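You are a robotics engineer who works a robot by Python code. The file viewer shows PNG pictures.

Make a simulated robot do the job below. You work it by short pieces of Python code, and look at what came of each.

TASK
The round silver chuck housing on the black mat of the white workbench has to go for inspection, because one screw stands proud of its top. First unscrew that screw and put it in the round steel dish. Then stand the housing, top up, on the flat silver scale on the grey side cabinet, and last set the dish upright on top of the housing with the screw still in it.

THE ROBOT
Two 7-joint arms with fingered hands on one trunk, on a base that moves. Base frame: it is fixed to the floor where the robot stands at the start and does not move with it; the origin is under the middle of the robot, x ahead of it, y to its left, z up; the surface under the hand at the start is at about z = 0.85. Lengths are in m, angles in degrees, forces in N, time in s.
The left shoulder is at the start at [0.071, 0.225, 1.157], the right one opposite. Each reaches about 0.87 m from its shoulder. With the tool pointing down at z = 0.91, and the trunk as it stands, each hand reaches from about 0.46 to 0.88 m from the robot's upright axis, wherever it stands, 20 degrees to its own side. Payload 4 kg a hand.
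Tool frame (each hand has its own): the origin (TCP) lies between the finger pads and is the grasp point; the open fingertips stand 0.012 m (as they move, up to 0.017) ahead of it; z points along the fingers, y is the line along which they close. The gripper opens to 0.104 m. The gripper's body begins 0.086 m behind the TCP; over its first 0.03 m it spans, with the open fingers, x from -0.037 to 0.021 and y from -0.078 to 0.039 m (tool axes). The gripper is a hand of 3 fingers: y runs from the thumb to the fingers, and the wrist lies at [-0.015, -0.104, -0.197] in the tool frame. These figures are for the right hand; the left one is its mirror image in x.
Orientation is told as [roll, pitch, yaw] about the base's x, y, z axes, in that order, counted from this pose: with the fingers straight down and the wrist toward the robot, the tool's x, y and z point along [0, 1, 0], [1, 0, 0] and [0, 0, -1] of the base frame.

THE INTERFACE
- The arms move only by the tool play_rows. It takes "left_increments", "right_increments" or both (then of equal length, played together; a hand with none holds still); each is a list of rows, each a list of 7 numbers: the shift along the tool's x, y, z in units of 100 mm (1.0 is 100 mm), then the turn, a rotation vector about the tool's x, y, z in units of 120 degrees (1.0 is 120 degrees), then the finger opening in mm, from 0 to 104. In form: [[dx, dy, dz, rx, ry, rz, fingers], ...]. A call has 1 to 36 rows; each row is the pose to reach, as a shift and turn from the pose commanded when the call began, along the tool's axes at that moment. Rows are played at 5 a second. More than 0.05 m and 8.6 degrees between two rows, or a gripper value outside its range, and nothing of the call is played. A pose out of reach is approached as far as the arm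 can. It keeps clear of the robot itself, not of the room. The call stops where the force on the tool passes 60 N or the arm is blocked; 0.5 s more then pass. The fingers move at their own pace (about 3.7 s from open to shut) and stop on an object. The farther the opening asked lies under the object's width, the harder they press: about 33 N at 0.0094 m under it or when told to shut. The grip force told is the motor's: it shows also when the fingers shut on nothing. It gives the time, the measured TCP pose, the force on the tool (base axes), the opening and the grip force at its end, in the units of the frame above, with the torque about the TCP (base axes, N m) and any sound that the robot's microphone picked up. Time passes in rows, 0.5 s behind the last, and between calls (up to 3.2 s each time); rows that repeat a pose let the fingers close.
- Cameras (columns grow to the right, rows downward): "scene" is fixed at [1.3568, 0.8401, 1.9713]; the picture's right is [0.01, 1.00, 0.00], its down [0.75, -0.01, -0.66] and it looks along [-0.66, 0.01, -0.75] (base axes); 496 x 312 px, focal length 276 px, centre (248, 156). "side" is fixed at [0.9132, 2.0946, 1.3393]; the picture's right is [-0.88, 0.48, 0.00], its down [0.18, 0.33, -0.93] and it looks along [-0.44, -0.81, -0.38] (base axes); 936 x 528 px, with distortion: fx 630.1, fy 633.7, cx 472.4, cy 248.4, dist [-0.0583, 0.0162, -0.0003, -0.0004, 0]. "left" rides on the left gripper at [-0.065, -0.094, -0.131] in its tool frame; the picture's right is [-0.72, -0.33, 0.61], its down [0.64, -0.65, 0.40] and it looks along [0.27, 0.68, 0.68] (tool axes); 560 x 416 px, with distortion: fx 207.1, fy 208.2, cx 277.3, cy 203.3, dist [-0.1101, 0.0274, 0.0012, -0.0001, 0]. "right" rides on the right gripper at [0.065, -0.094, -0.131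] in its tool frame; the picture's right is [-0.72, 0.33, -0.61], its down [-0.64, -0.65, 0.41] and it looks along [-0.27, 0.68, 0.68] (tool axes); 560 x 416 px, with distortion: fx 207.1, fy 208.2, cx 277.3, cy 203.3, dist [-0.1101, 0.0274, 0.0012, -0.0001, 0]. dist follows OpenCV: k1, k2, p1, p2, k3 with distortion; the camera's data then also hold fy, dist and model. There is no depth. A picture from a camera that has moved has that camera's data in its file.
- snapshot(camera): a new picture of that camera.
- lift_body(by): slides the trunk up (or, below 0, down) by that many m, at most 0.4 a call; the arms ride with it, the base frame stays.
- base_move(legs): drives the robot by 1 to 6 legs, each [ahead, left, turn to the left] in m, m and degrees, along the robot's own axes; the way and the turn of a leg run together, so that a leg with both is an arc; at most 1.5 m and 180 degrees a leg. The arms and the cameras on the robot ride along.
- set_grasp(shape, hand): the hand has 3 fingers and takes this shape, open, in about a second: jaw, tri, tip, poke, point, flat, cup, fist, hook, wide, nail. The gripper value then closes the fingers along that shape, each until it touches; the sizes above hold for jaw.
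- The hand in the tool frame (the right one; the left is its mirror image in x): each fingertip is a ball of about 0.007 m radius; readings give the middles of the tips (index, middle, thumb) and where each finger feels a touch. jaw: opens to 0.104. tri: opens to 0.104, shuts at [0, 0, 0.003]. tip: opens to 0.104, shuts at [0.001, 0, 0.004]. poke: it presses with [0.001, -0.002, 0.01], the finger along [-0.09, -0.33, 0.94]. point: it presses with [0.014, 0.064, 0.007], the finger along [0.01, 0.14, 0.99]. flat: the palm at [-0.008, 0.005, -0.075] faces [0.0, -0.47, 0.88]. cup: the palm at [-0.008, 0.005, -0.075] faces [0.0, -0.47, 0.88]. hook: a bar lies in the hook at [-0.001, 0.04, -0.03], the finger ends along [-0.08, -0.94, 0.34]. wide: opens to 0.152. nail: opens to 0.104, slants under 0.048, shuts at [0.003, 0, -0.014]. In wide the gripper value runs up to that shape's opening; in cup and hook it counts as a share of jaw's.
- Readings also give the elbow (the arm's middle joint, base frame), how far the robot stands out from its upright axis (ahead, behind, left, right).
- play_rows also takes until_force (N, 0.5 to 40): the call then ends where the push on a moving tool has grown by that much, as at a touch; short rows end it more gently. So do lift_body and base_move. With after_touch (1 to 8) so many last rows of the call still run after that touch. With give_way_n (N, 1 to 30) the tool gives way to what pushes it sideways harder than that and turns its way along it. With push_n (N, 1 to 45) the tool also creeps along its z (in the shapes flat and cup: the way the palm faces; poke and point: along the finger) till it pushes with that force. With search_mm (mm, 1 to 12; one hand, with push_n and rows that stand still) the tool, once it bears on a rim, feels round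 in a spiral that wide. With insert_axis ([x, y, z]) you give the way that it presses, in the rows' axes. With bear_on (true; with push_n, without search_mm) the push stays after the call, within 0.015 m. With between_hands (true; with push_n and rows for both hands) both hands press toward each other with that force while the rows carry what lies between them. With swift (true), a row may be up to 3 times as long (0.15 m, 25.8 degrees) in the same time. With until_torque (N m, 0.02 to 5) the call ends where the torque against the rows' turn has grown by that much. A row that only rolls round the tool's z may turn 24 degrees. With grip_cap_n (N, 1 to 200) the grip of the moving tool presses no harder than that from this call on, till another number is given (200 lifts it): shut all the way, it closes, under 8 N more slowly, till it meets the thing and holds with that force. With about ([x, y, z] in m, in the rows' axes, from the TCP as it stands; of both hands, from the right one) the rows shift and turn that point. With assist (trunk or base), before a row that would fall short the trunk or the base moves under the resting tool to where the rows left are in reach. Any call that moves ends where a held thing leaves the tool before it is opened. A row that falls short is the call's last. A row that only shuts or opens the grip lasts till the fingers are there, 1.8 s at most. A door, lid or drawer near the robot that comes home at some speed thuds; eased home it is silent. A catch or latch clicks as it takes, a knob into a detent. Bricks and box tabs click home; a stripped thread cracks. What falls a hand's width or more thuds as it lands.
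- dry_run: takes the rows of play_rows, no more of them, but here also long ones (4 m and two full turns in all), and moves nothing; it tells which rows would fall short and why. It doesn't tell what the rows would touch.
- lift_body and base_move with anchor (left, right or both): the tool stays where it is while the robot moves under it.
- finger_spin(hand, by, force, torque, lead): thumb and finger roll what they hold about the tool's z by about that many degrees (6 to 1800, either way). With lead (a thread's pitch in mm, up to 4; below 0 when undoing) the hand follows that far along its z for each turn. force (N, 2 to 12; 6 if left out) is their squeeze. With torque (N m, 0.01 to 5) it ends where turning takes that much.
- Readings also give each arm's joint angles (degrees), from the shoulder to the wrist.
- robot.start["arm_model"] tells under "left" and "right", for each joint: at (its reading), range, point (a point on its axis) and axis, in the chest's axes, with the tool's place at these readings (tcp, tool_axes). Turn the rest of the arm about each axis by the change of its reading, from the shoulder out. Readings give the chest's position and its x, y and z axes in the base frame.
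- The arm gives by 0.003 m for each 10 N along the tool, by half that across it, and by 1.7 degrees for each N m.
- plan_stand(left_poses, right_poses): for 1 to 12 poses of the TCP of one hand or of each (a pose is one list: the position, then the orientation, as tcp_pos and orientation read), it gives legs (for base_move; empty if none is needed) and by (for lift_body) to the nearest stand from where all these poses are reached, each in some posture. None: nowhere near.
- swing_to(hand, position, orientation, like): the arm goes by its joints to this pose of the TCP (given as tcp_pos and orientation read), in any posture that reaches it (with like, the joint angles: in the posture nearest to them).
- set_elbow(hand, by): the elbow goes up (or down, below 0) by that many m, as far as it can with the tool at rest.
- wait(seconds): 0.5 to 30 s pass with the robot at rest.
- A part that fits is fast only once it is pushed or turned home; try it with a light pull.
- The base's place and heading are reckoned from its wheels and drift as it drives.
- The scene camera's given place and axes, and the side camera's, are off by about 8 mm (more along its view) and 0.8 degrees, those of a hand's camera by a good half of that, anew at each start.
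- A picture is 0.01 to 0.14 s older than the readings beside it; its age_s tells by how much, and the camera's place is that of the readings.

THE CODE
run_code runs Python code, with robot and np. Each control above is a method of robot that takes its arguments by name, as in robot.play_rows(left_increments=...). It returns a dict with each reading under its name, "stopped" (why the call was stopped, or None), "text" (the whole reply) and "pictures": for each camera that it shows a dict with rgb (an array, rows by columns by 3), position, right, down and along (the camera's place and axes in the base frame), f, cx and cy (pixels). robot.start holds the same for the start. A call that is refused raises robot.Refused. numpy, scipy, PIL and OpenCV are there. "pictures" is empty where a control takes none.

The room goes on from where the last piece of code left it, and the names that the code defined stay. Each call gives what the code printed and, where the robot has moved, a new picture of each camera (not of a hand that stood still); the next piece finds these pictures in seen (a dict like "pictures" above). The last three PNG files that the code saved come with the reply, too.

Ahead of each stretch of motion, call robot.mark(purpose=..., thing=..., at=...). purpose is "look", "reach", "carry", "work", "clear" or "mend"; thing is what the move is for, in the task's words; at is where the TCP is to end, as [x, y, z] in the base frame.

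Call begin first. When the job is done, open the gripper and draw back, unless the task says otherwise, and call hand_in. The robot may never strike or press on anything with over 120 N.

Request:
begin()

```text
The code runs in /workdir/runs/start0.
time_s: 0.0
left_tcp_pos: [0.4068, 0.4307, 1.0875]
left_orientation: [-0.1, 0.1, -0.1]
left_wrist_force: [-0.5, 0.0, 0.4]
left_moment: [-0.03, 0.01, 0.0]
left_opening: 0.1037
left_gripper_force: 0.1
left_shape: jaw
left_fingertips: [[-0.0055, 0.0568, 0.0034], [0.0116, 0.0579, 0.0042], [-0.0004, -0.0597, 0.0024]]
left_joint angles: [1.4, 67.2, 41.0, 126.3, 76.5, -103.2, 20.7]
left_elbow: [0.1003, 0.5276, 1.0509]
right_tcp_pos: [0.6043, 0.1003, 1.1804]
right_orientation: [-0.1, 0.1, 0.0]
right_wrist_force: [-0.3, -0.4, 0.3]
right_moment: [-0.04, 0.01, 0.03]
right_opening: 0.1038
right_gripper_force: 0.0
right_shape: jaw
right_fingertips: [[0.0066, 0.0584, 0.0025], [-0.0109, 0.059, 0.004], [0.0, -0.059, 0.0021]]
right_joint angles: [100.9, 22.4, -53.7, 75.5, 60.6, -100.0, 66.8]
right_elbow: [0.3997, -0.1978, 1.254]
trunk travel left (down, up): [-0.572, 0.368]
robot x, y, heading: [0.0026, -0.0039, 0.2]
stands out: [0.68, 0.306, 0.602, 0.313]
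chest position: [0.0026, 0.0036, 1.1564]
chest axes: [[1.0, 0.0, -0.0023], [0.0, 1.0, -0.0022], [0.0023, 0.0022, 1.0]]
at 0 s; pictures: scene, right, left, side
```

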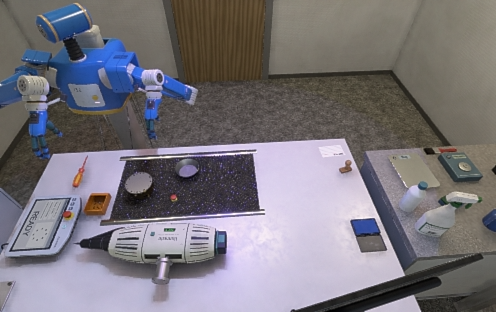

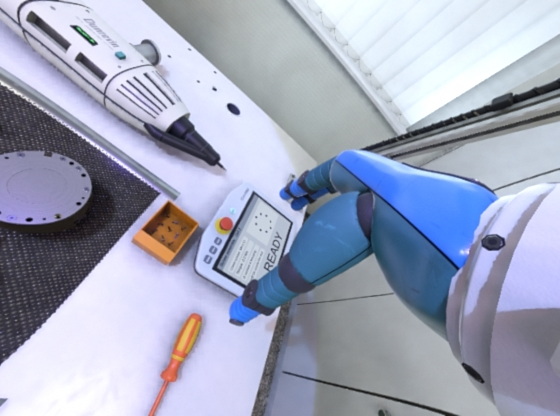

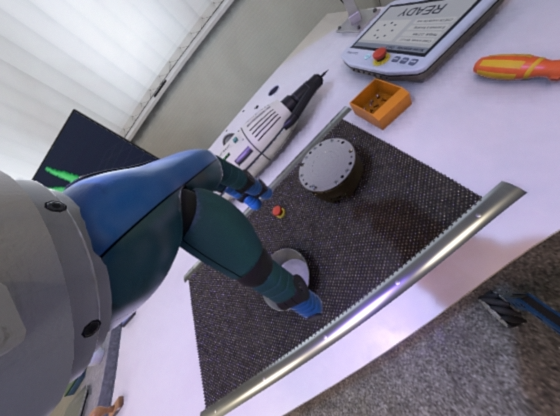

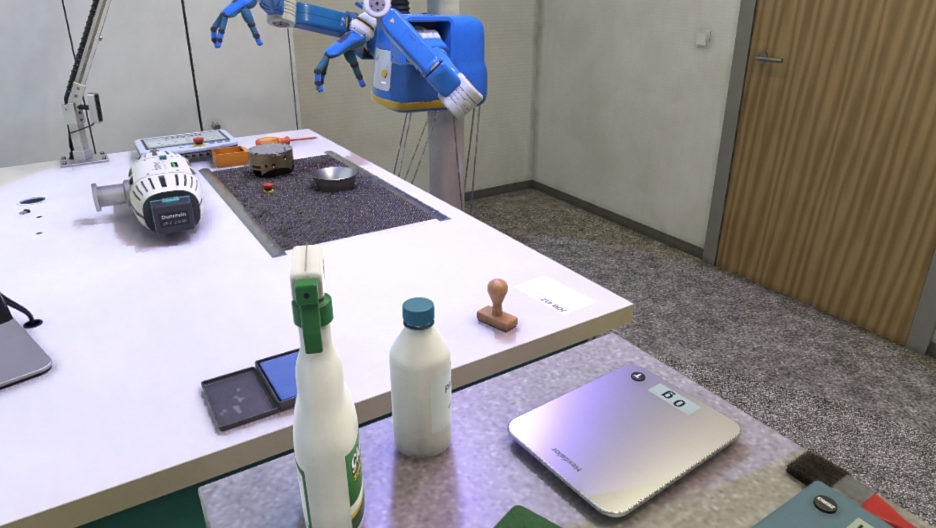

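```python
import cv2, pickle
from PIL import Image
print(robot.start.keys())
P=robot.start['pictures']
for k,v in P.items():
    print(k,{a:(b if a!='rgb' else b.shape) for a,b in v.items()})
print(robot.start['arm_model'])
def crop(p,box,s,name):
    im=Image.fromarray(p['rgb'] if isinstance(p,dict) else p).crop(box)
    im=im.resize((im.width*s,im.height*s),Image.BICUBIC); im.save(name)
crop(P['scene'],(100,140,220,220),8,'a.png')
crop(P['right'],(0,130,120,250),8,'b.png')
crop(P['left'],(280,120,380,220),9,'c.png')
```

```text
dict_keys(['stopped', 'text', 'time_s', 'left_tcp_pos', 'left_orientation', 'left_wrist_force', 'left_moment', 'left_opening', 'left_gripper_force', 'left_shape', 'left_fingertips', 'left_joint angles', 'left_elbow', 'right_tcp_pos', 'right_orientation', 'right_wrist_force', 'right_moment', 'right_opening', 'right_gripper_force', 'right_shape', 'right_fingertips', 'right_joint angles', 'right_elbow', 'trunk travel left (down, up)', 'robot x, y, heading', 'stands out', 'chest position', 'chest axes', 'pictures', 'arm_model'])
scene {'position': array([1.3568, 0.8401, 1.9713]), 'right': array([0.008, 1.   , 0.   ]), 'down': array([ 0.7528, -0.006 , -0.6582]), 'along': array([-0.6582,  0.0053, -0.7528]), 'f': 275.9, 'cx': 248.0, 'cy': 156.0, 'age_s': 0.04, 'rgb': (312, 496, 3)}
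right {'position': array([0.5101, 0.1635, 1.3113]), 'right': array([ 0.3255, -0.7198,  0.6132]), 'down': array([-0.6544, -0.6397, -0.4034]), 'along': array([ 0.6825, -0.27  , -0.6792]), 'f': 207.1, 'cx': 277.3, 'cy': 203.3, 'fy': 208.2, 'dist': array([-1.101e-01,  2.740e-02,  1.200e-03, -1.000e-04,  0.000e+00]), 'model': 'radial', 'age_s': 0.048, 'rgb': (416, 560, 3)}
left {'position': array([0.3132, 0.3662, 1.2178]), 'right': array([-0.3268, -0.7189, -0.6135]), 'down': array([-0.6532,  0.6409, -0.4032]), 'along': array([ 0.683 ,  0.269 , -0.6791]), 'f': 207.1, 'cx': 277.3, 'cy': 203.3, 'fy': 208.2, 'dist': array([-1.101e-01,  2.740e-02,  1.200e-03, -1.000e-04,  0.000e+00]), 'model': 'radial', 'age_s': 0.033, 'rgb': (416, 560, 3)}
side {'position': array([0.9132, 2.0946, 1.3393]), 'right': array([-0.8769,  0.4807,  0.    ]), 'down': array([ 0.1826,  0.3332, -0.925 ]), 'along': array([-0.4446, -0.8112, -0.3799]), 'f': 630.1, 'cx': 472.4, 'cy': 248.4, 'fy': 633.7, 'dist': array([-0.0583,  0.0162, -0.0003, -0.0004,  0.    ]), 'model': 'radial', 'age_s': 0.052, 'rgb': (528, 936, 3)}
{'left': {'at': [1.39, 67.21, 41.03, 126.33, 76.46, -103.23, 20.74], 'range': [[-66.0, 170.0], [-23.0, 147.0], [-147.0, 147.0], [2.0, 144.0], [-164.0, 164.0], [-115.0, 115.0], [-172.0, 172.0]], 'point': [[0.0674, 0.1524, 0.0014], [0.0679, 0.2224, 0.0015], [0.0695, 0.311, -0.0354], [0.0954, 0.5251, -0.1029], [0.169, 0.5163, -0.0262], [0.2967, 0.4407, 0.1329], [0.33, 0.4409, 0.0891]], 'axis': [[0.0007, -0.9547, -0.2976], [0.9996, -0.0072, 0.0255], [-0.0165, -0.9228, 0.385], [0.6718, -0.2954, -0.6792], [-0.5868, 0.3473, -0.7315], [-0.2821, -0.9345, -0.2173], [-0.6046, -0.0027, 0.7965]], 'slides': [False, False, False, False, False, False, False], 'tcp': [0.4019, 0.4263, -0.064], 'tool_axes': [[0.0,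 1.0, 0.0034], [1.0, 0.0, 0.0035], [0.0035, 0.0034, -1.0]]}, 'right': {'at': [100.88, 22.4, -53.66, 75.54, 60.61, -99.97, 66.82], 'range': [[-66.0, 170.0], [-23.0, 147.0], [-147.0, 147.0], [2.0, 144.0], [-164.0, 164.0], [-115.0, 115.0], [-172.0, 172.0]], 'point': [[0.0674, -0.1576, 0.0007], [0.0876, -0.2204, 0.0241], [0.1815, -0.2234, 0.0441], [0.3992, -0.2022, 0.1008], [0.4489, -0.1176, 0.1428], [0.4934, 0.0791, 0.2246], [0.5266, 0.0792, 0.1808]], 'axis': [[-0.0007, -0.956, 0.2934], [0.1909, -0.2881, -0.9384], [0.9775, -0.0316, 0.2086], [-0.207, -0.335, 0.9192], [0.2046, 0.9039, 0.3755], [0.732, -0.396, 0.5544], [0.6046, 0.0025, -0.7965]], 'slides': [False, False, False, False, False, False, False], 'tcp': [0.5985, 0.0948, 0.0277], 'tool_axes': [[0.0005, 1.0, 0.0035], [1.0, -0.0006, 0.0035], [0.0035, 0.0035, -1.0]]}}
at 0 s; pictures: a.png, b.png, c.png
```

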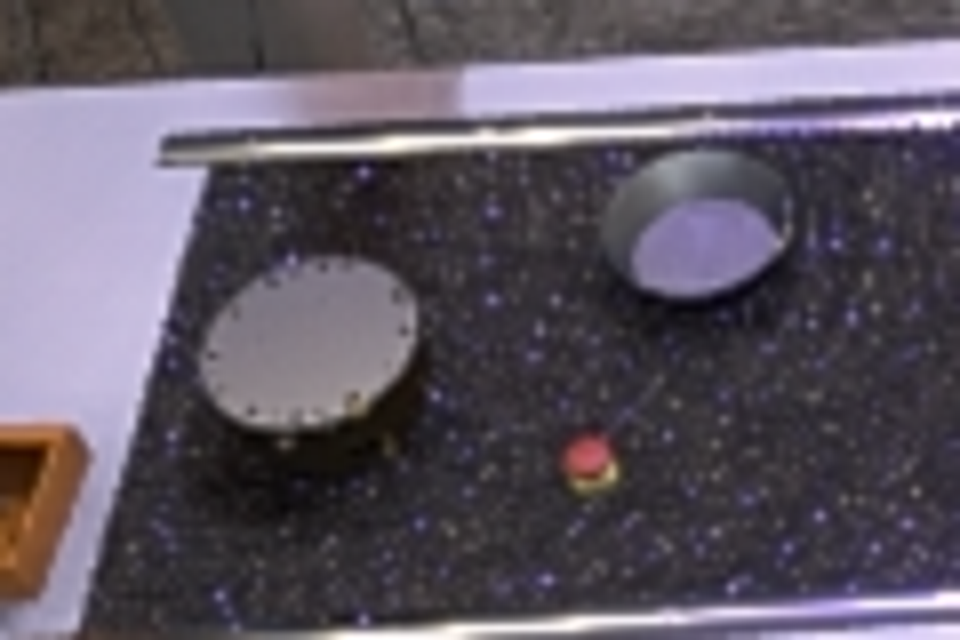

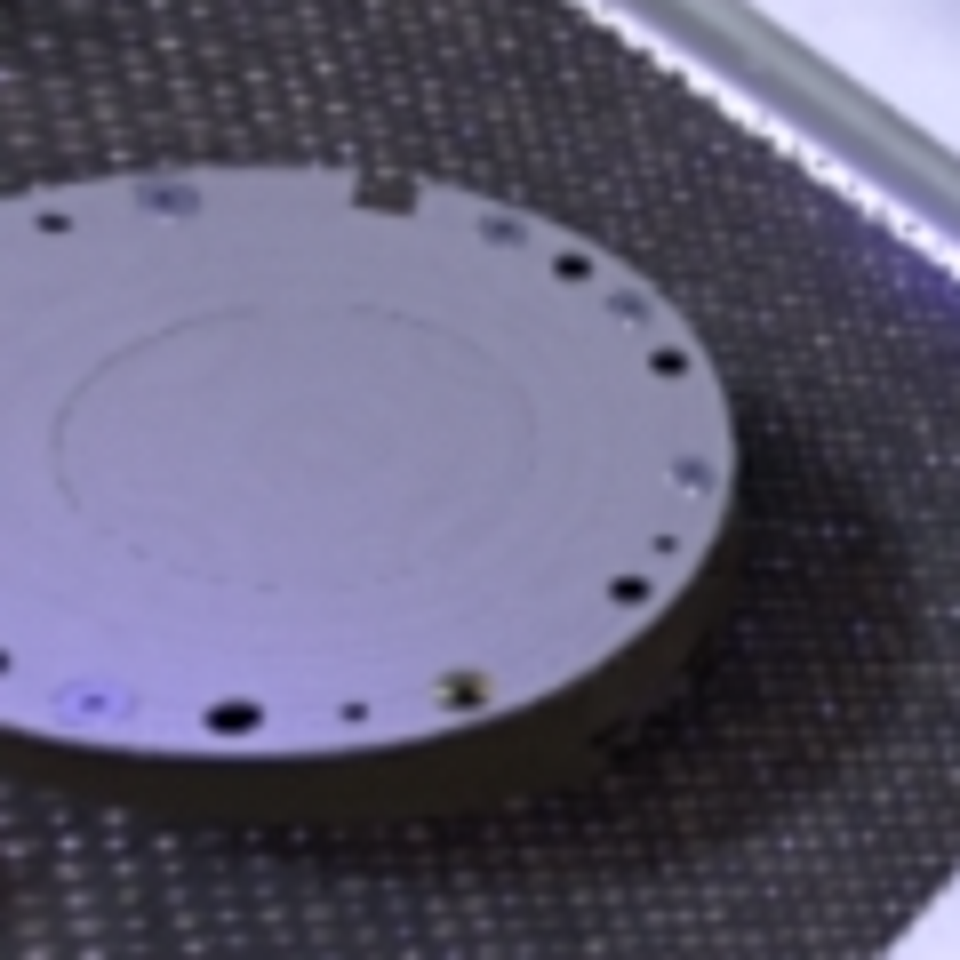

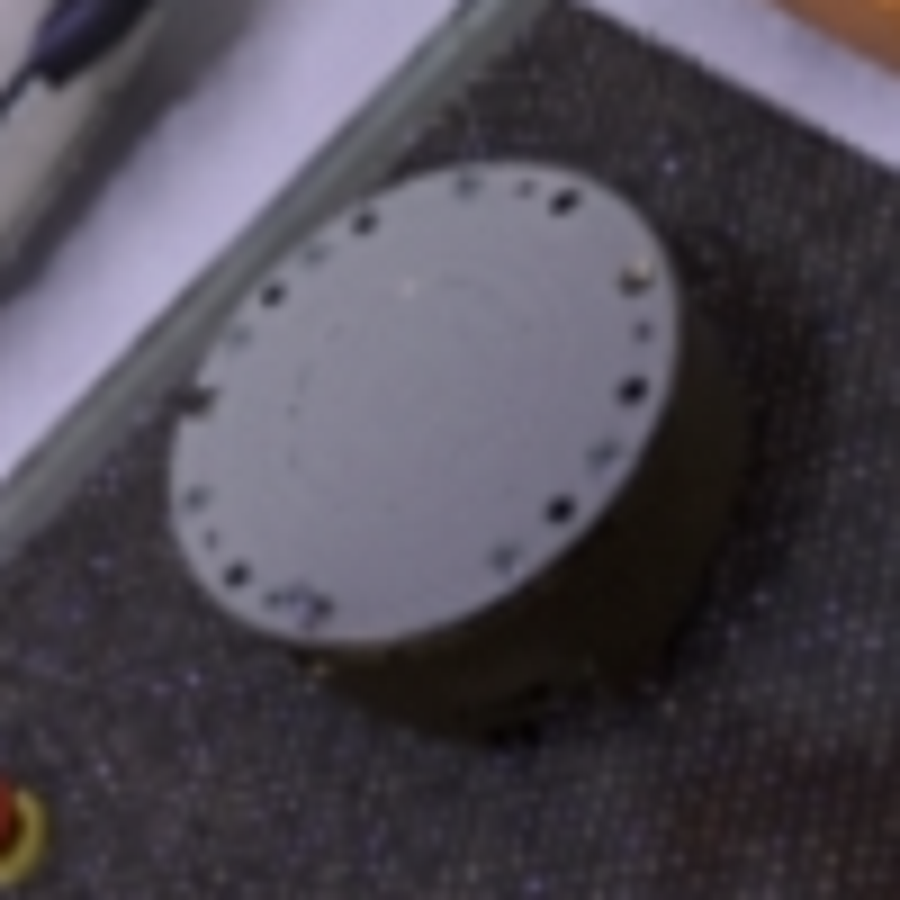

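```python
from scipy.spatial.transform import Rotation as Rot
from scipy.optimize import least_squares
def KD(p):
    K=np.array([[p['f'],0,p['cx']],[0,p.get('fy',p['f']),p['cy']],[0,0,1.]])
    return K,np.array(p.get('dist',np.zeros(5)),float)
def RC(p): return np.array([p['right'],p['down'],p['along']],float)
def ray(p,u,v):
    K,D=KD(p)
    n=cv2.undistortPointsIter(np.array([[[u,v]]],float),K,D,None,None,(3,100,1e-9))[0,0]
    d=RC(p).T@np.array([n[0],n[1],1.]); return np.array(p['position'],float),d/np.linalg.norm(d)
def atz(p,u,v,z):
    o,d=ray(p,u,v); return o+d*(z-o[2])/d[2]
def proj(p,X):
    K,D=KD(p); X=np.atleast_2d(np.array(X,float))
    Xc=(X-p['position'])@RC(p).T
    return cv2.projectPoints(Xc,np.zeros(3),np.zeros(3),K,D)[0][:,0]
def tri(obs):
    A=np.zeros((3,3));b=np.zeros(3);rs=[]
    for p,u,v in obs:
        o,d=ray(p,u,v);M=np.eye(3)-np.outer(d,d);A+=M;b+=M@o;rs.append((o,M))
    X=np.linalg.solve(A,b);return X,[round(float(np.linalg.norm(M@(X-o))),4) for o,M in rs]
np.set_printoptions(precision=4,suppress=True)
def px(x0,y0,s,u,v): return (x0+u/s-0.5,y0+v/s-0.5)
L=lambda u,v:(P['left'],*px(280,120,9,u,v)); R_=lambda u,v:(P['right'],*px(0,130,8,u,v)); S=lambda u,v:(P['scene'],*px(100,140,8,u,v))
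for a,b in [((195,400),(387,192)),((273,294),(571,266)),((364,222),(668,361)),((564,202),(628,589)),((631,390),(234,716)),((635,275),(463,690)),((210,540),(52,222))]:
    print(tri([L(*a),R_(*b)]))
print(tri([L(195,400),R_(387,192),S(355,403)]))
crop(P['side'],(235,125,375,205),7,'a.png')
crop(P['side'],(480,330,800,528),3,'b.png')
crop(P['scene'],(350,130,496,260),7,'c.png')
```

```text
(array([0.6415, 0.3927, 0.9294]), [0.001, 0.001])
(array([0.6511, 0.3639, 0.929 ]), [0.0007, 0.0007])
(array([0.6478, 0.3381, 0.929 ]), [0.0009, 0.0009])
(array([0.6091, 0.3063, 0.9288]), [0.0012, 0.0012])
(array([0.5581, 0.3253, 0.9291]), [0.0012, 0.0012])
(array([0.5794, 0.3084, 0.9295]), [0.0013, 0.0013])
(array([0.6055, 0.4094, 0.9287]), [0.0003, 0.0003])
(array([0.6431, 0.3862, 0.9324]), [0.0076, 0.0048, 0.0118])
at 0 s; pictures: a.png, b.png, c.png
```

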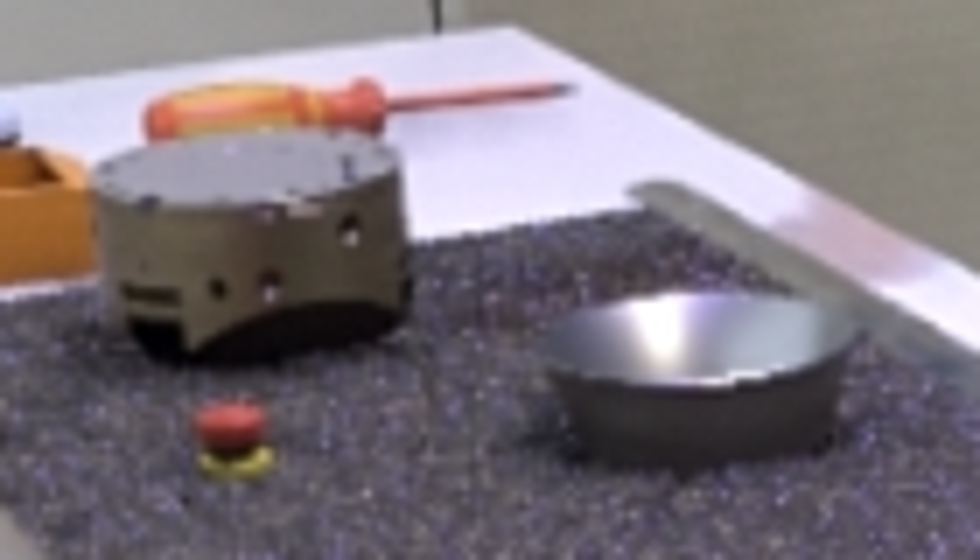

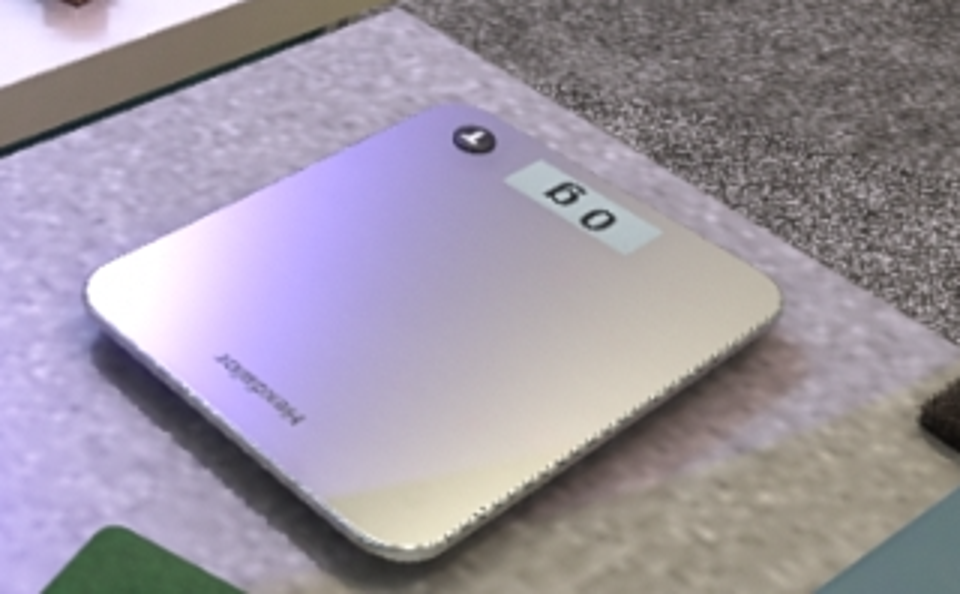

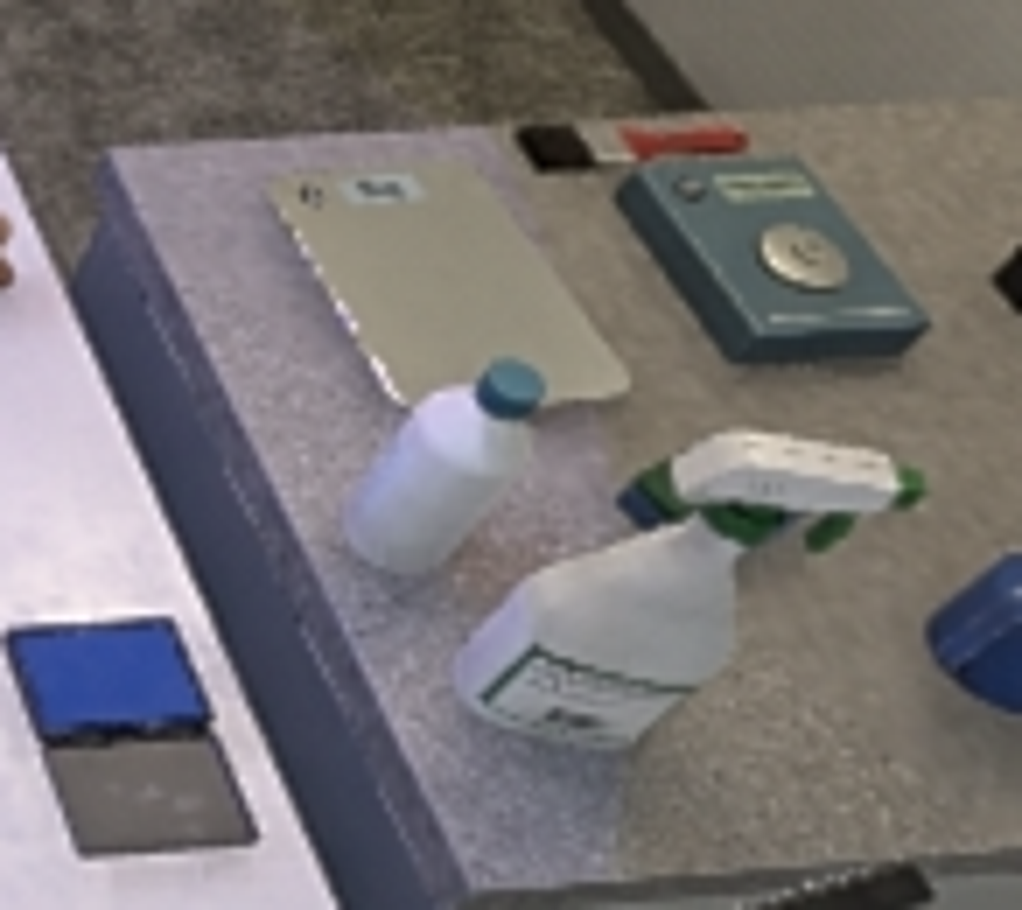

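```python
def rect(p,c,z,half=0.08,n=800):
    xs=np.linspace(half,-half,n); 
    X,Y=np.meshgrid(xs,xs,indexing='ij')  # up=+x, left=+y
    pts=np.stack([c[0]+X,c[1]+Y,np.full_like(X,z)],-1).reshape(-1,3)
    K,D=KD(p); Xc=(pts-p['position'])@RC(p).T
    x=Xc[:,0]/Xc[:,2];y=Xc[:,1]/Xc[:,2];r2=x*x+y*y
    k=1+D[0]*r2+D[1]*r2*r2+D[4]*r2**3
    xd=x*k+2*D[2]*x*y+D[3]*(r2+2*x*x); yd=y*k+D[2]*(r2+2*y*y)+2*D[3]*x*y
    u=(K[0,0]*xd+K[0,2]).reshape(n,n).astype(np.float32); v=(K[1,1]*yd+K[1,2]).reshape(n,n).astype(np.float32)
    im=cv2.remap(np.ascontiguousarray(p['rgb']),u,v,cv2.INTER_CUBIC)
    return im
a=rect(P['left'],(0.6,0.36),0.929,n=640);b=rect(P['right'],(0.6,0.36),0.929,n=640)
Image.fromarray(np.hstack([a,b])).save('a.png')
crop(P['left'],(300,175,330,200),30,'b.png')
crop(P['side'],(245,135,300,180),18,'c.png')
```

```text
at 0 s; pictures: a.png, b.png, c.png
```

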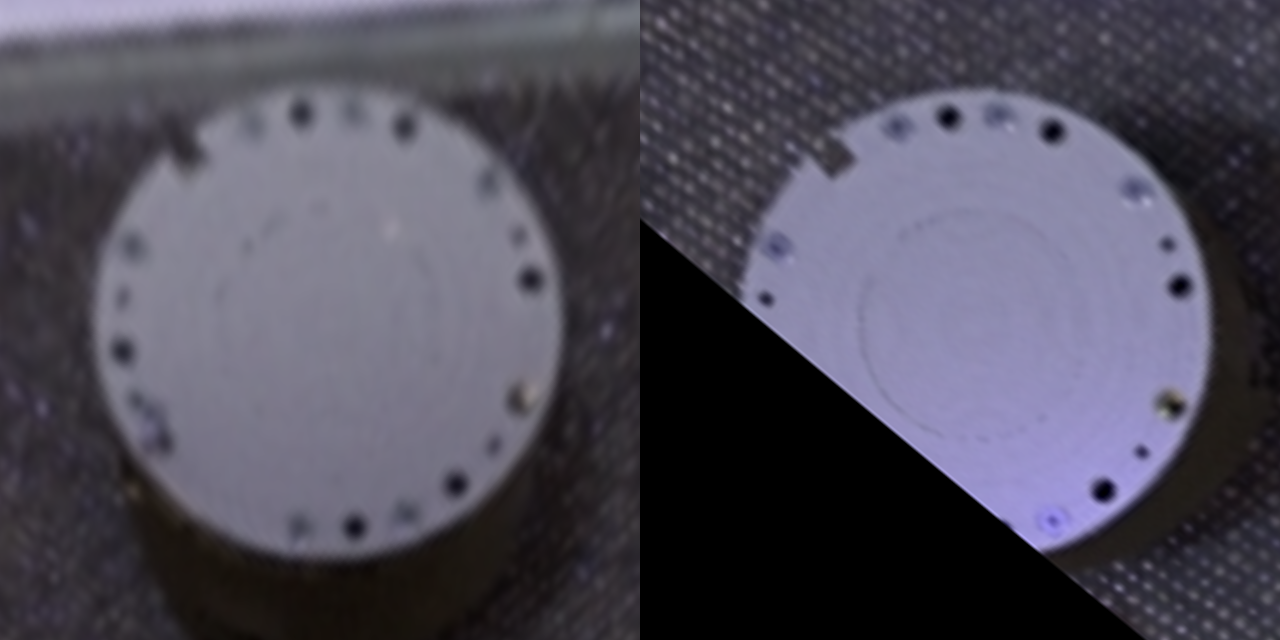

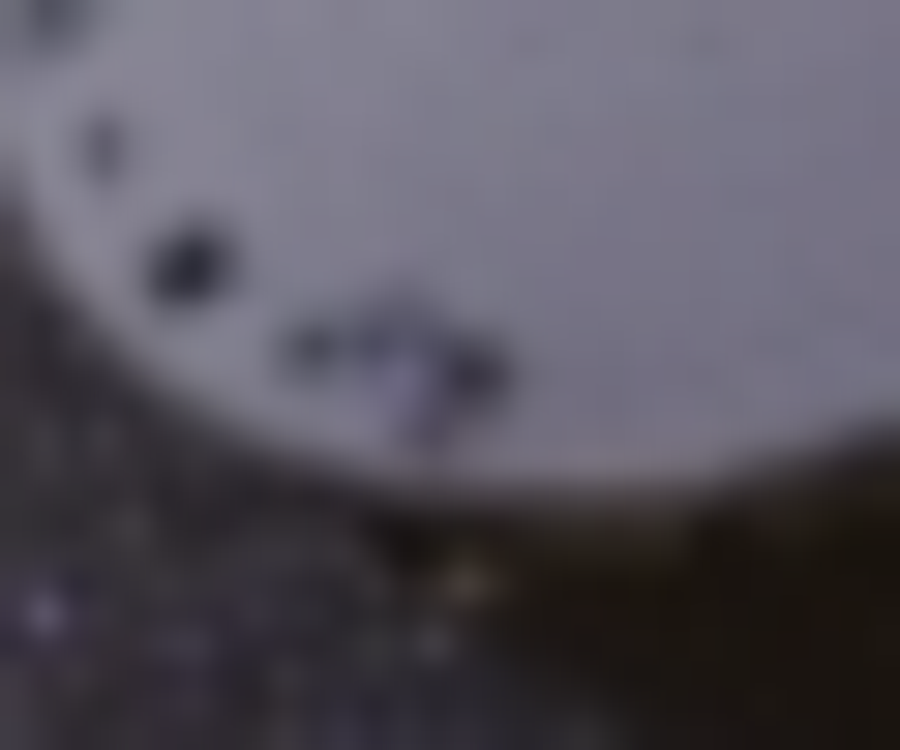

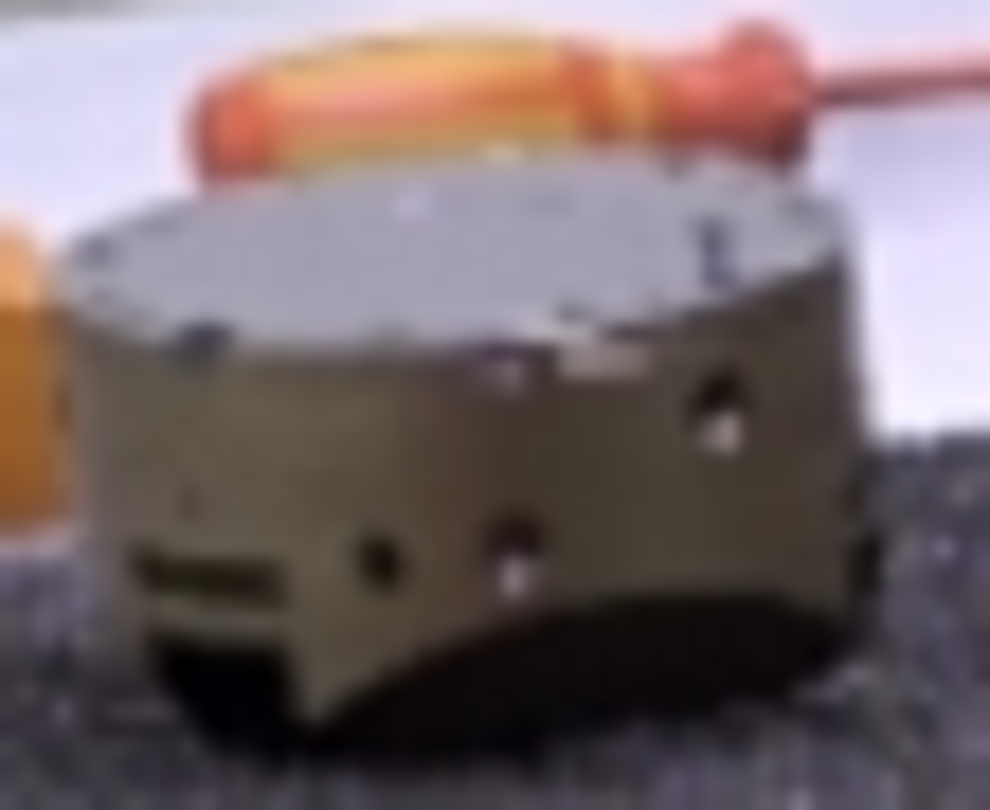

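```python
im=rect(P['right'],(0.72,0.02),0.88,half=0.16,n=900); Image.fromarray(im).save('a.png')
crop(P['left'],(170,20,560,416),3,'b.png')
crop(P['scene'],(0,120,280,300),4,'c.png')
```

```text
at 0 s; pictures: a.png, b.png, c.png
```

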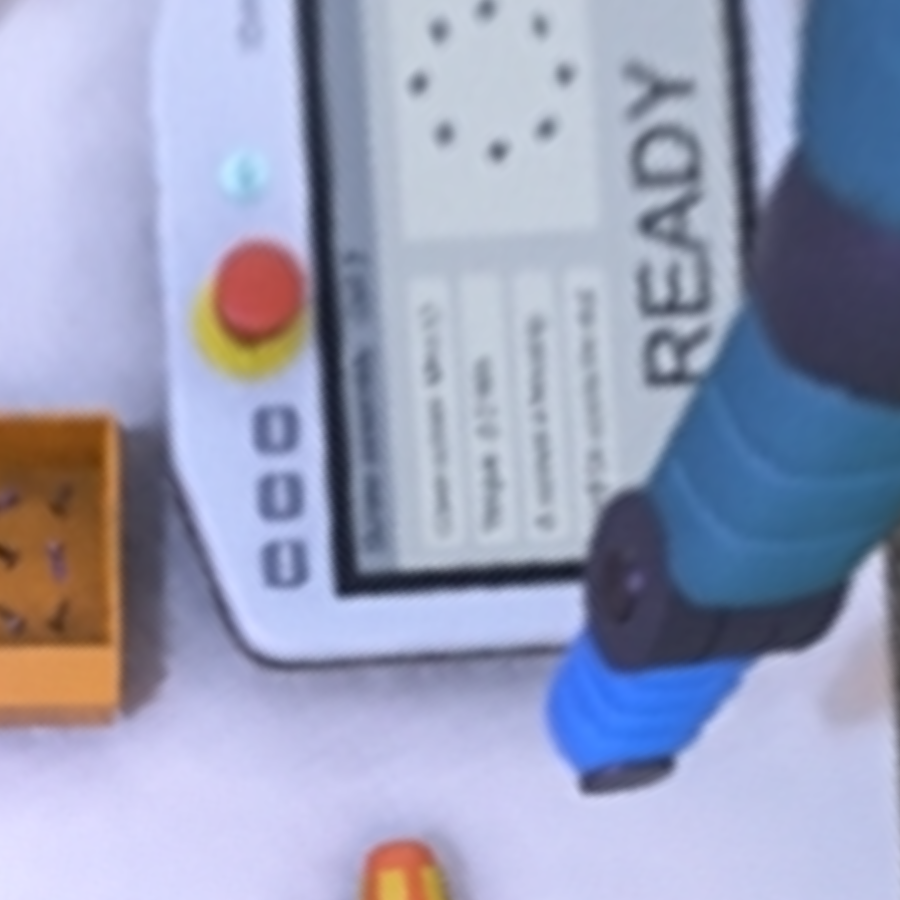

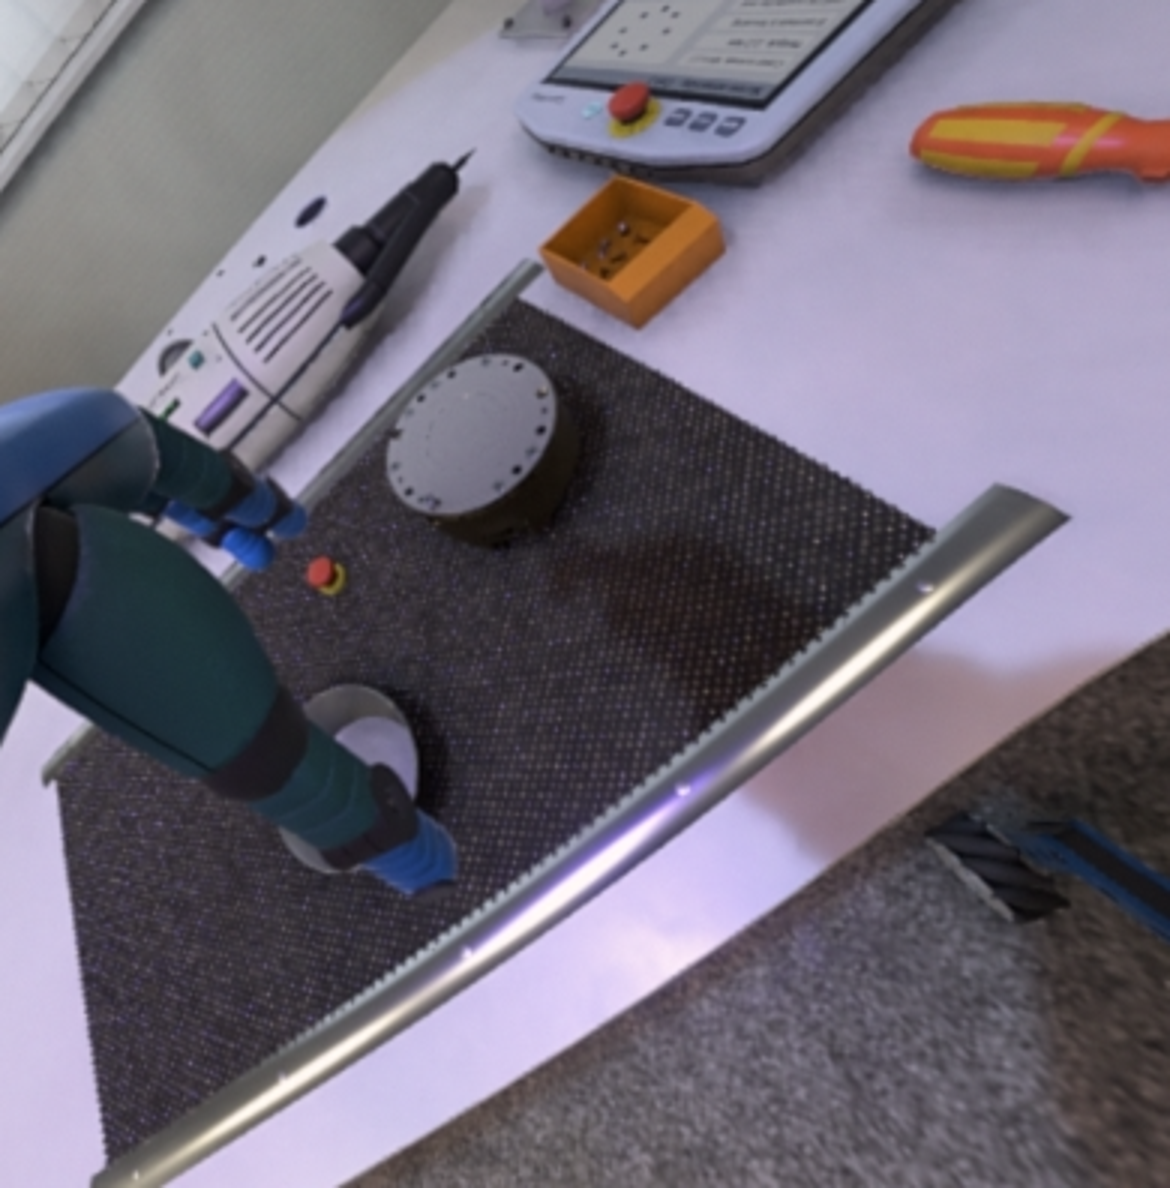

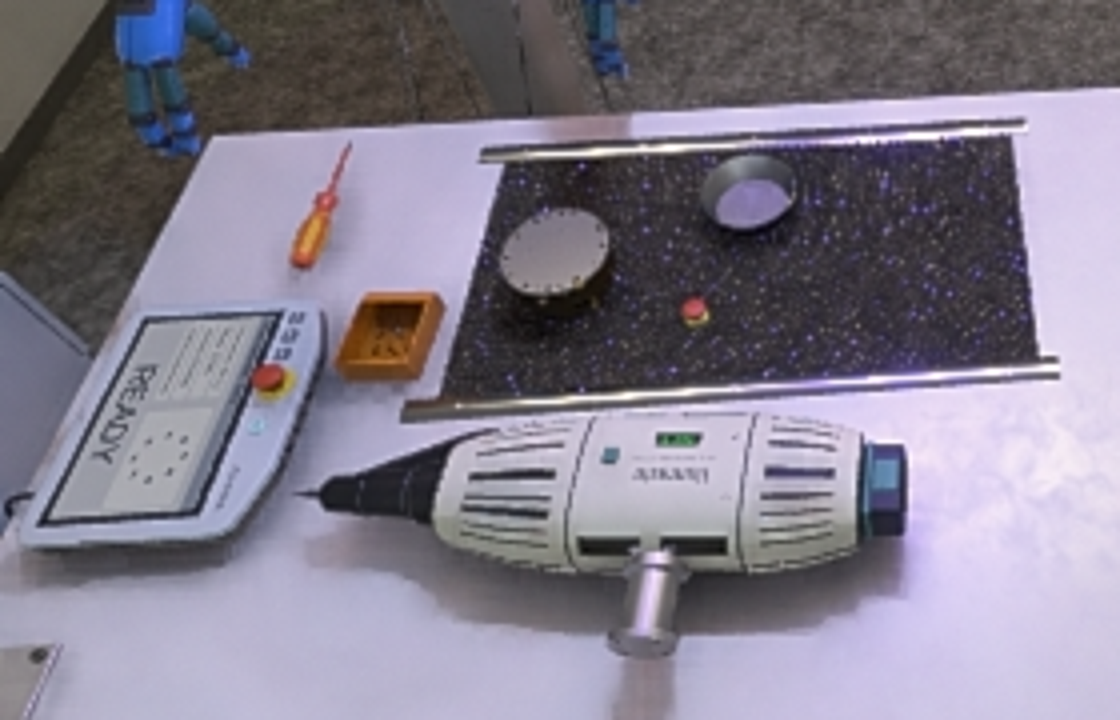

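```python
crop(P['side'],(120,110,480,280),4,'a.png')
crop(P['right'],(0,0,320,416),3,'b.png')
crop(P['scene'],(280,110,496,312),5,'c.png')
```

```text
at 0 s; pictures: a.png, b.png, c.png
```

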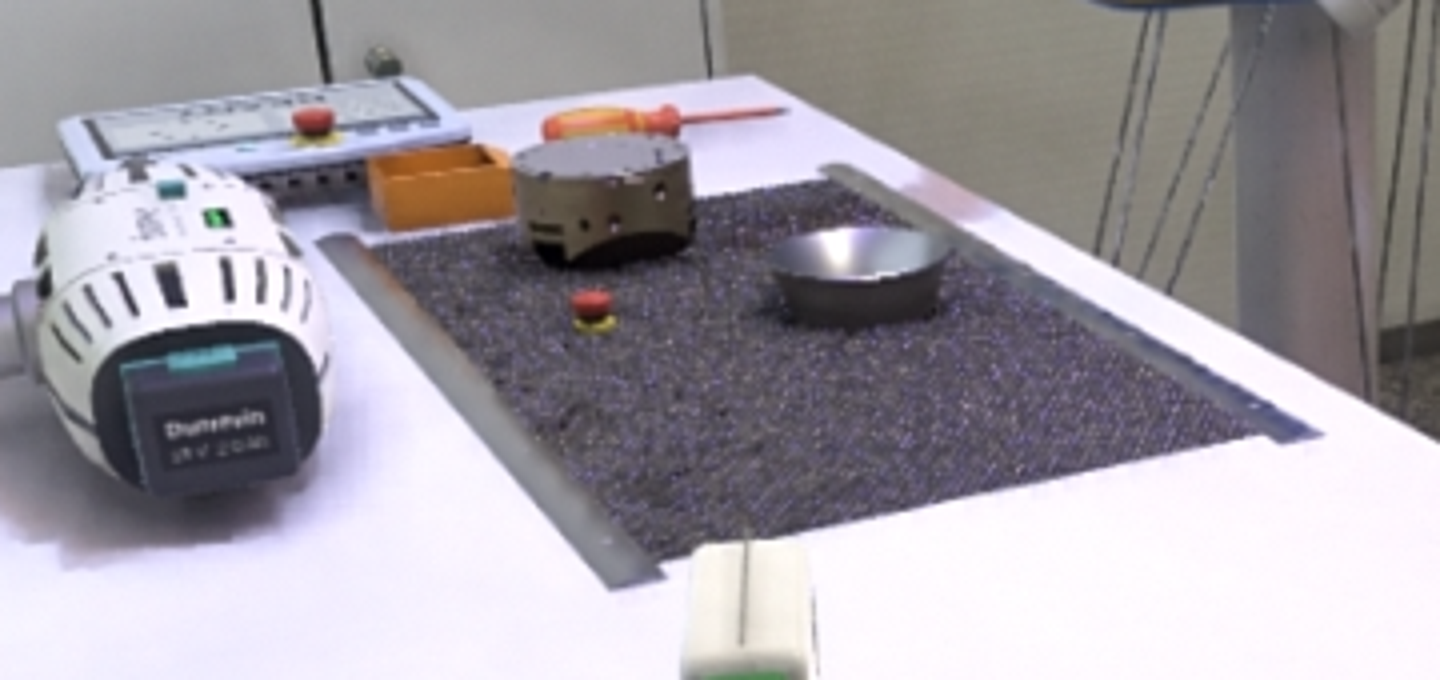

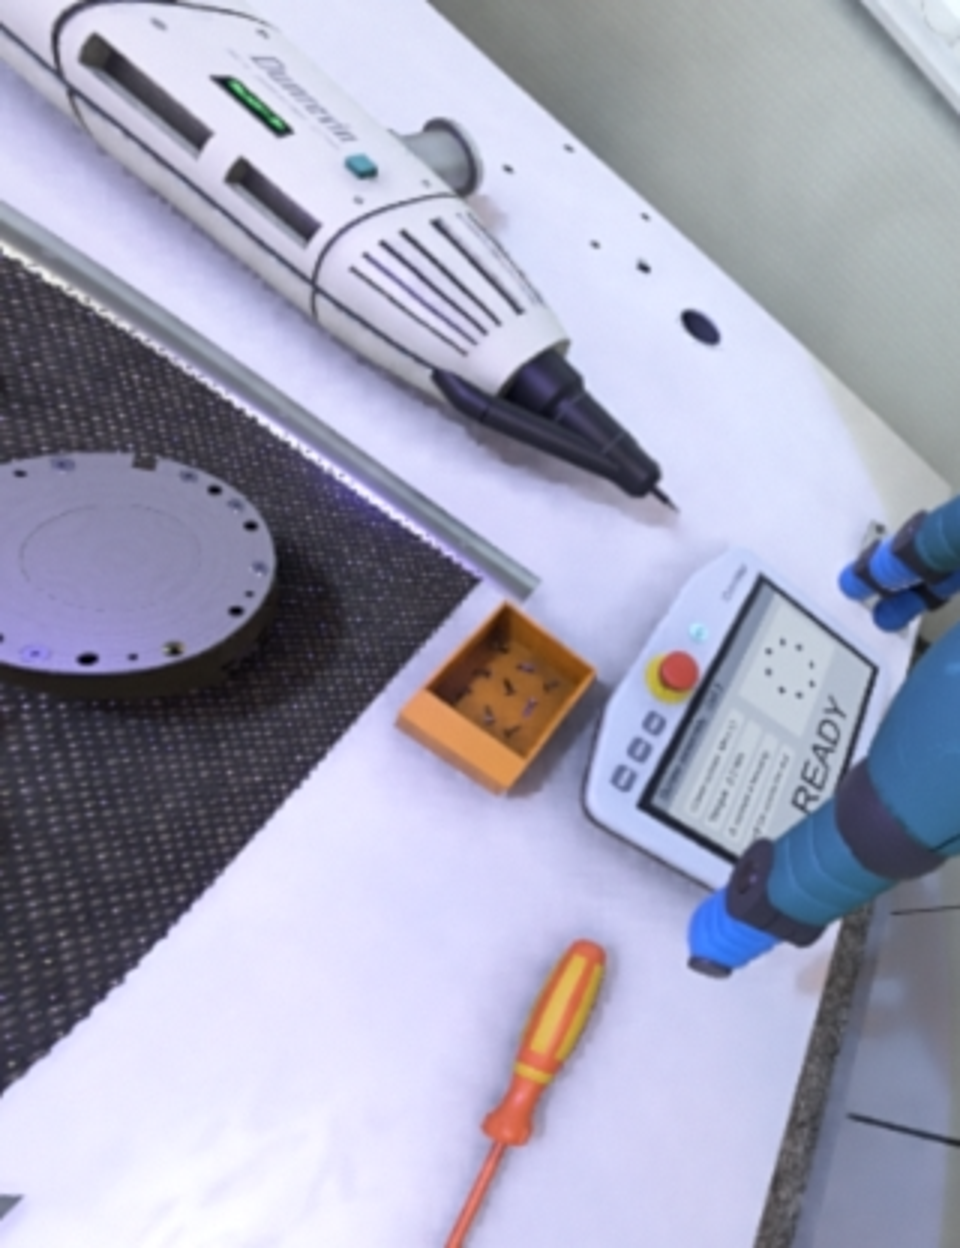

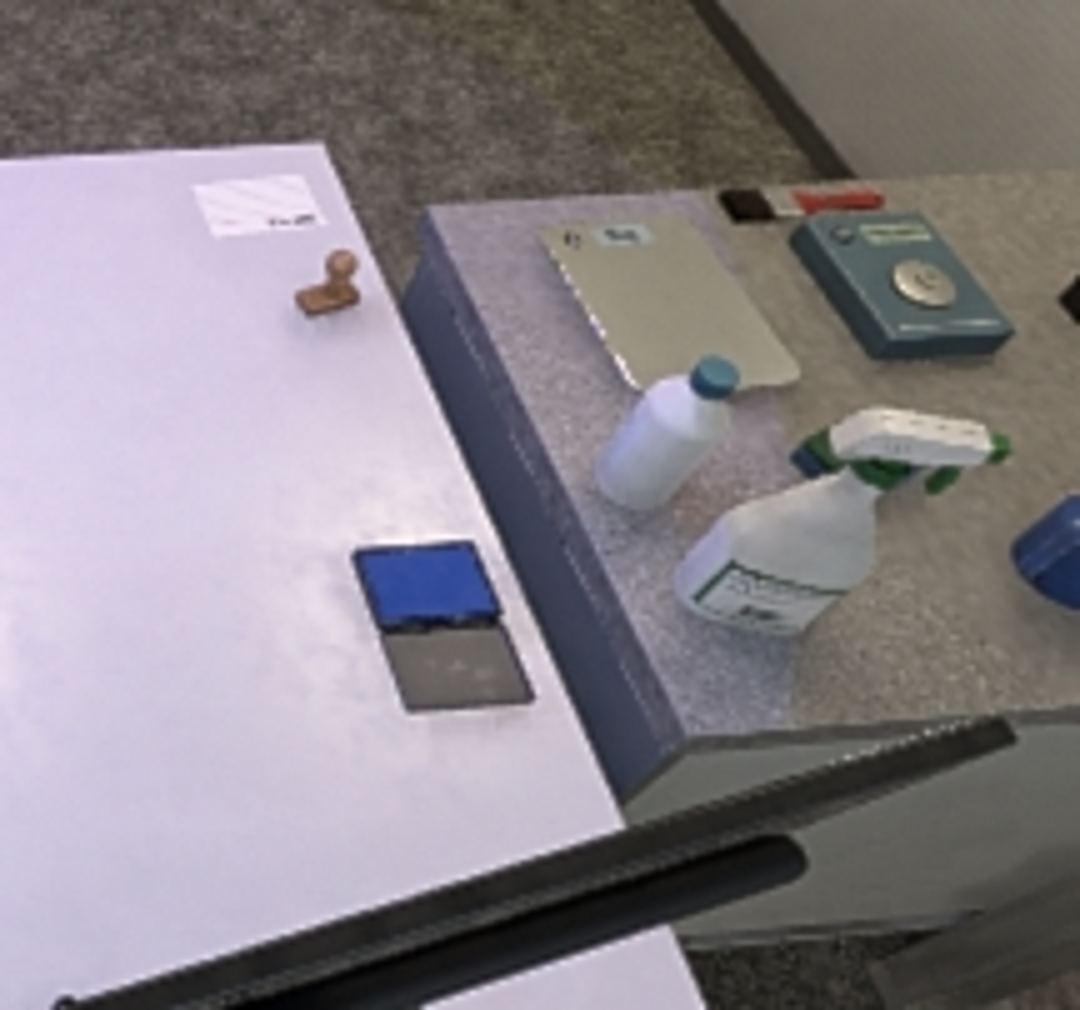

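```python
l3=lambda u,v:('left',*px(170,20,3,u,v)); s4=lambda u,v:('scene',*px(0,120,4,u,v)); d4=lambda u,v:('side',*px(120,110,4,u,v)); r3=lambda u,v:('right',*px(0,0,3,u,v)); s5=lambda u,v:('scene',*px(280,110,5,u,v)); d1=lambda u,v:('side',u-.5,v-.5)
l9=lambda u,v:('left',*px(280,120,9,u,v)); r8=lambda u,v:('right',*px(0,130,8,u,v)); s8=lambda u,v:('scene',*px(100,140,8,u,v)); d3=lambda u,v:('side',*px(480,330,3,u,v)); s7=lambda u,v:('scene',*px(350,130,7,u,v)); d7=lambda u,v:('side',*px(235,125,7,u,v))
C={
'btn':[l3(320,571),s4(694,306),d4(592,298)],
'estop':[l3(627,101),s4(267,375),d4(313,115),r3(680,670)],
'teal':[l3(195,358),s4(610,455),d4(171,186),r3(361,163)],
'tip':[l3(474,150),s4(294,494),r3(678,511)],
'm1':[l3(519,298),s4(441,397),d4(368,247),r3(482,578)],
'm2':[l3(937,532),s4(504,163),d4(830,179)],
'm3':[l3(105,1163),s4(1012,135),d4(1265,434)],
'm4':[l3(57,783),s4(1039,357),d4(660,563)],
'tc1':[s4(212,136),d4(752,74)],
'tc2':[s5(324,143),d1(633,304)],
'cab':[s5(428,207),d1(612,333)],
'T':[s7(312,195),d3(474,138)],
'disp':[s7(381,189),d3(581,207)],
'cap':[s7(512,382),d1(418.5,304.5)],
'stamp':[s5(342,265),d1(497,288)],
'sdtip':[s4(350,142),d4(790,110)],
'cyan':[l3(592,110),s4(257,425),r3(698,632)],
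'h1':[l9(273,294),r8(571,266),s8(297,416)],
'h2':[l9(364,222),r8(668,361),s8(252,410)],
'h3':[l9(564,202),r8(628,589),s8(212,355)],
'h4':[l9(631,390),r8(234,716),s8(273,281)],
'h5':[l9(560,510),s8(323,264)],
'h6':[l9(237,574),s8(404,329)],
'h7':[l9(210,540),r8(52,222)],
'notch':[l9(195,400),r8(387,192),s8(355,403),d7(148,202)],
}
names=list(C); cams=['scene','side','left','right']
def adj(p,x):
    q=dict(p); R=Rot.from_rotvec(x[3:6]).as_matrix()
    q['position']=p['position']+x[:3]
    for k in('right','down','along'): q[k]=R@p[k]
    return q
X0=np.array([tri([(P[c],u,v) for c,u,v in C[n]])[0] for n in names])
def res(x):
    Q={c:adj(P[c],x[6*i:6*i+6]) for i,c in enumerate(cams)}
    X=x[24:].reshape(-1,3);r=[]
    for j,n in enumerate(names):
        for c,u,v in C[n]: r+=list((proj(Q[c],X[j])[0]-[u,v])/0.5)
    for i,c in enumerate(cams):
        s=1 if i<2 else .55
        r+=list(x[6*i:6*i+3]/(0.006*s))+list(x[6*i+3:6*i+6]/np.radians(.55*s))
    z=[X[names.index(n),2] for n in('m1','m2','m3','m4')]; r+=list((z-np.mean(z))/0.001)
    z2=[X[names.index(n),2] for n in('tc1','tc2')]; r+=list((np.array(z2)-np.mean(z)+0.002)/0.002)
    z=[X[names.index('h%d'%k),2] for k in range(1,8)]; r+=list((z-np.mean(z))/0.0003)
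    return np.array(r)
sol=least_squares(res,np.r_[np.zeros(24),X0.ravel()],loss='soft_l1',x_scale=0.01)
x=sol.x; Q={c:adj(P[c],x[6*i:6*i+6]) for i,c in enumerate(cams)}
for i,c in enumerate(cams): print(c,x[6*i:6*i+3],np.degrees(x[6*i+3:6*i+6]))
XB=dict(zip(names,x[24:].reshape(-1,3)))
for n in names: print(n,XB[n],[np.round(proj(Q[c],XB[n])[0]-[u,v],1).tolist() for c,u,v in C[n]])
```

```text
scene [-0.0041  0.0067 -0.0126] [0.5236 0.147  0.1512]
side [0.0031 0.0008 0.0017] [ 0.6128 -0.3184  0.2601]
left [-0.0026 -0.0009  0.0009] [ 0.1026  0.0192 -0.2833]
right [ 0.0031 -0.0008  0.0003] [-0.2852 -0.0365 -0.0443]
btn [0.6467 0.5124 0.8711] [[0.0, 0.1], [-0.1, 0.3], [0.1, -0.1]]
estop [0.7603 0.0916 0.9146] [[0.1, -0.4], [0.3, 0.1], [0.1, 0.2], [-0.0, -0.2]]
teal [0.8764 0.492  0.9688] [[-0.0, 0.1], [0.1, -0.0], [-0.2, -0.2], [-0.1, 0.2]]
tip [0.8873 0.1686 0.9061] [[0.2, -0.0], [0.4, 0.0], [0.2, -0.2]]
m1 [0.7512 0.2443 0.8509] [[-0.5, 0.1], [-0.7, 0.0], [-0.2, 0.1], [-0.2, 0.7]]
m2 [0.4069 0.2173 0.8502] [[-0.1, -0.1], [-0.1, -0.4], [0.2, -0.1]]
m3 [0.3566 0.8883 0.8504] [[0.0, 0.2], [0.3, -0.3], [-0.6, 0.0]]
m4 [0.6984 0.9123 0.8505] [[-0.1, -1.5], [0.1, -0.3], [0.2, 0.1]]
tc1 [ 0.3623 -0.1842  0.8494] [[-0.1, -0.0], [0.0, 0.2]]
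tc2 [0.242  1.4104 0.8496] [[-0.2, 0.2], [0.0, 0.1]]
cab [0.3568 1.4913 0.869 ] [[-0.0, 0.0], [0.0, -0.0]]
T [0.4217 1.6159 0.8904] [[-0.0, 0.1], [0.0, -0.0]]
disp [0.4147 1.6707 0.8883] [[-0.0, 0.2], [0.0, -0.0]]
cap [0.696  1.5742 1.041 ] [[0.0, -0.2], [-0.0, 0.0]]
stamp [0.4743 1.3577 0.9116] [[-0.0, 0.0], [0.0, -0.0]]
sdtip [0.3806 0.0105 0.8585] [[0.0, -0.0], [-0.0, 0.0]]
cyan [0.8088 0.0936 0.8985] [[0.1, 0.0], [0.1, -0.0], [0.1, -0.1]]
h1 [0.6557 0.3625 0.9241] [[-0.0, 0.1], [0.0, 0.0], [-0.0, 0.0]]
h2 [0.6523 0.3363 0.9241] [[-0.0, 0.1], [0.0, 0.0], [-0.1, 0.1]]
h3 [0.613  0.3041 0.924 ] [[0.0, -0.0], [0.1, -0.0], [0.2, -0.2]]
h4 [0.5614 0.3235 0.924 ] [[0.0, -0.1], [-0.1, -0.0], [-0.1, 0.1]]
h5 [0.5498 0.3496 0.9241] [[0.0, 0.1], [-0.2, 0.2]]
h6 [0.5956 0.4083 0.924 ] [[-0.0, 0.0], [-0.0, -0.0]]
h7 [0.6097 0.4086 0.924 ] [[-0.1, -0.2], [-0.1, 0.0]]
notch [0.6466 0.3922 0.9233] [[0.3, 0.4], [0.1, -0.2], [-0.0, 0.0], [0.1, -0.3]]
at 0 s; pictures: none, as the robot has not moved
```

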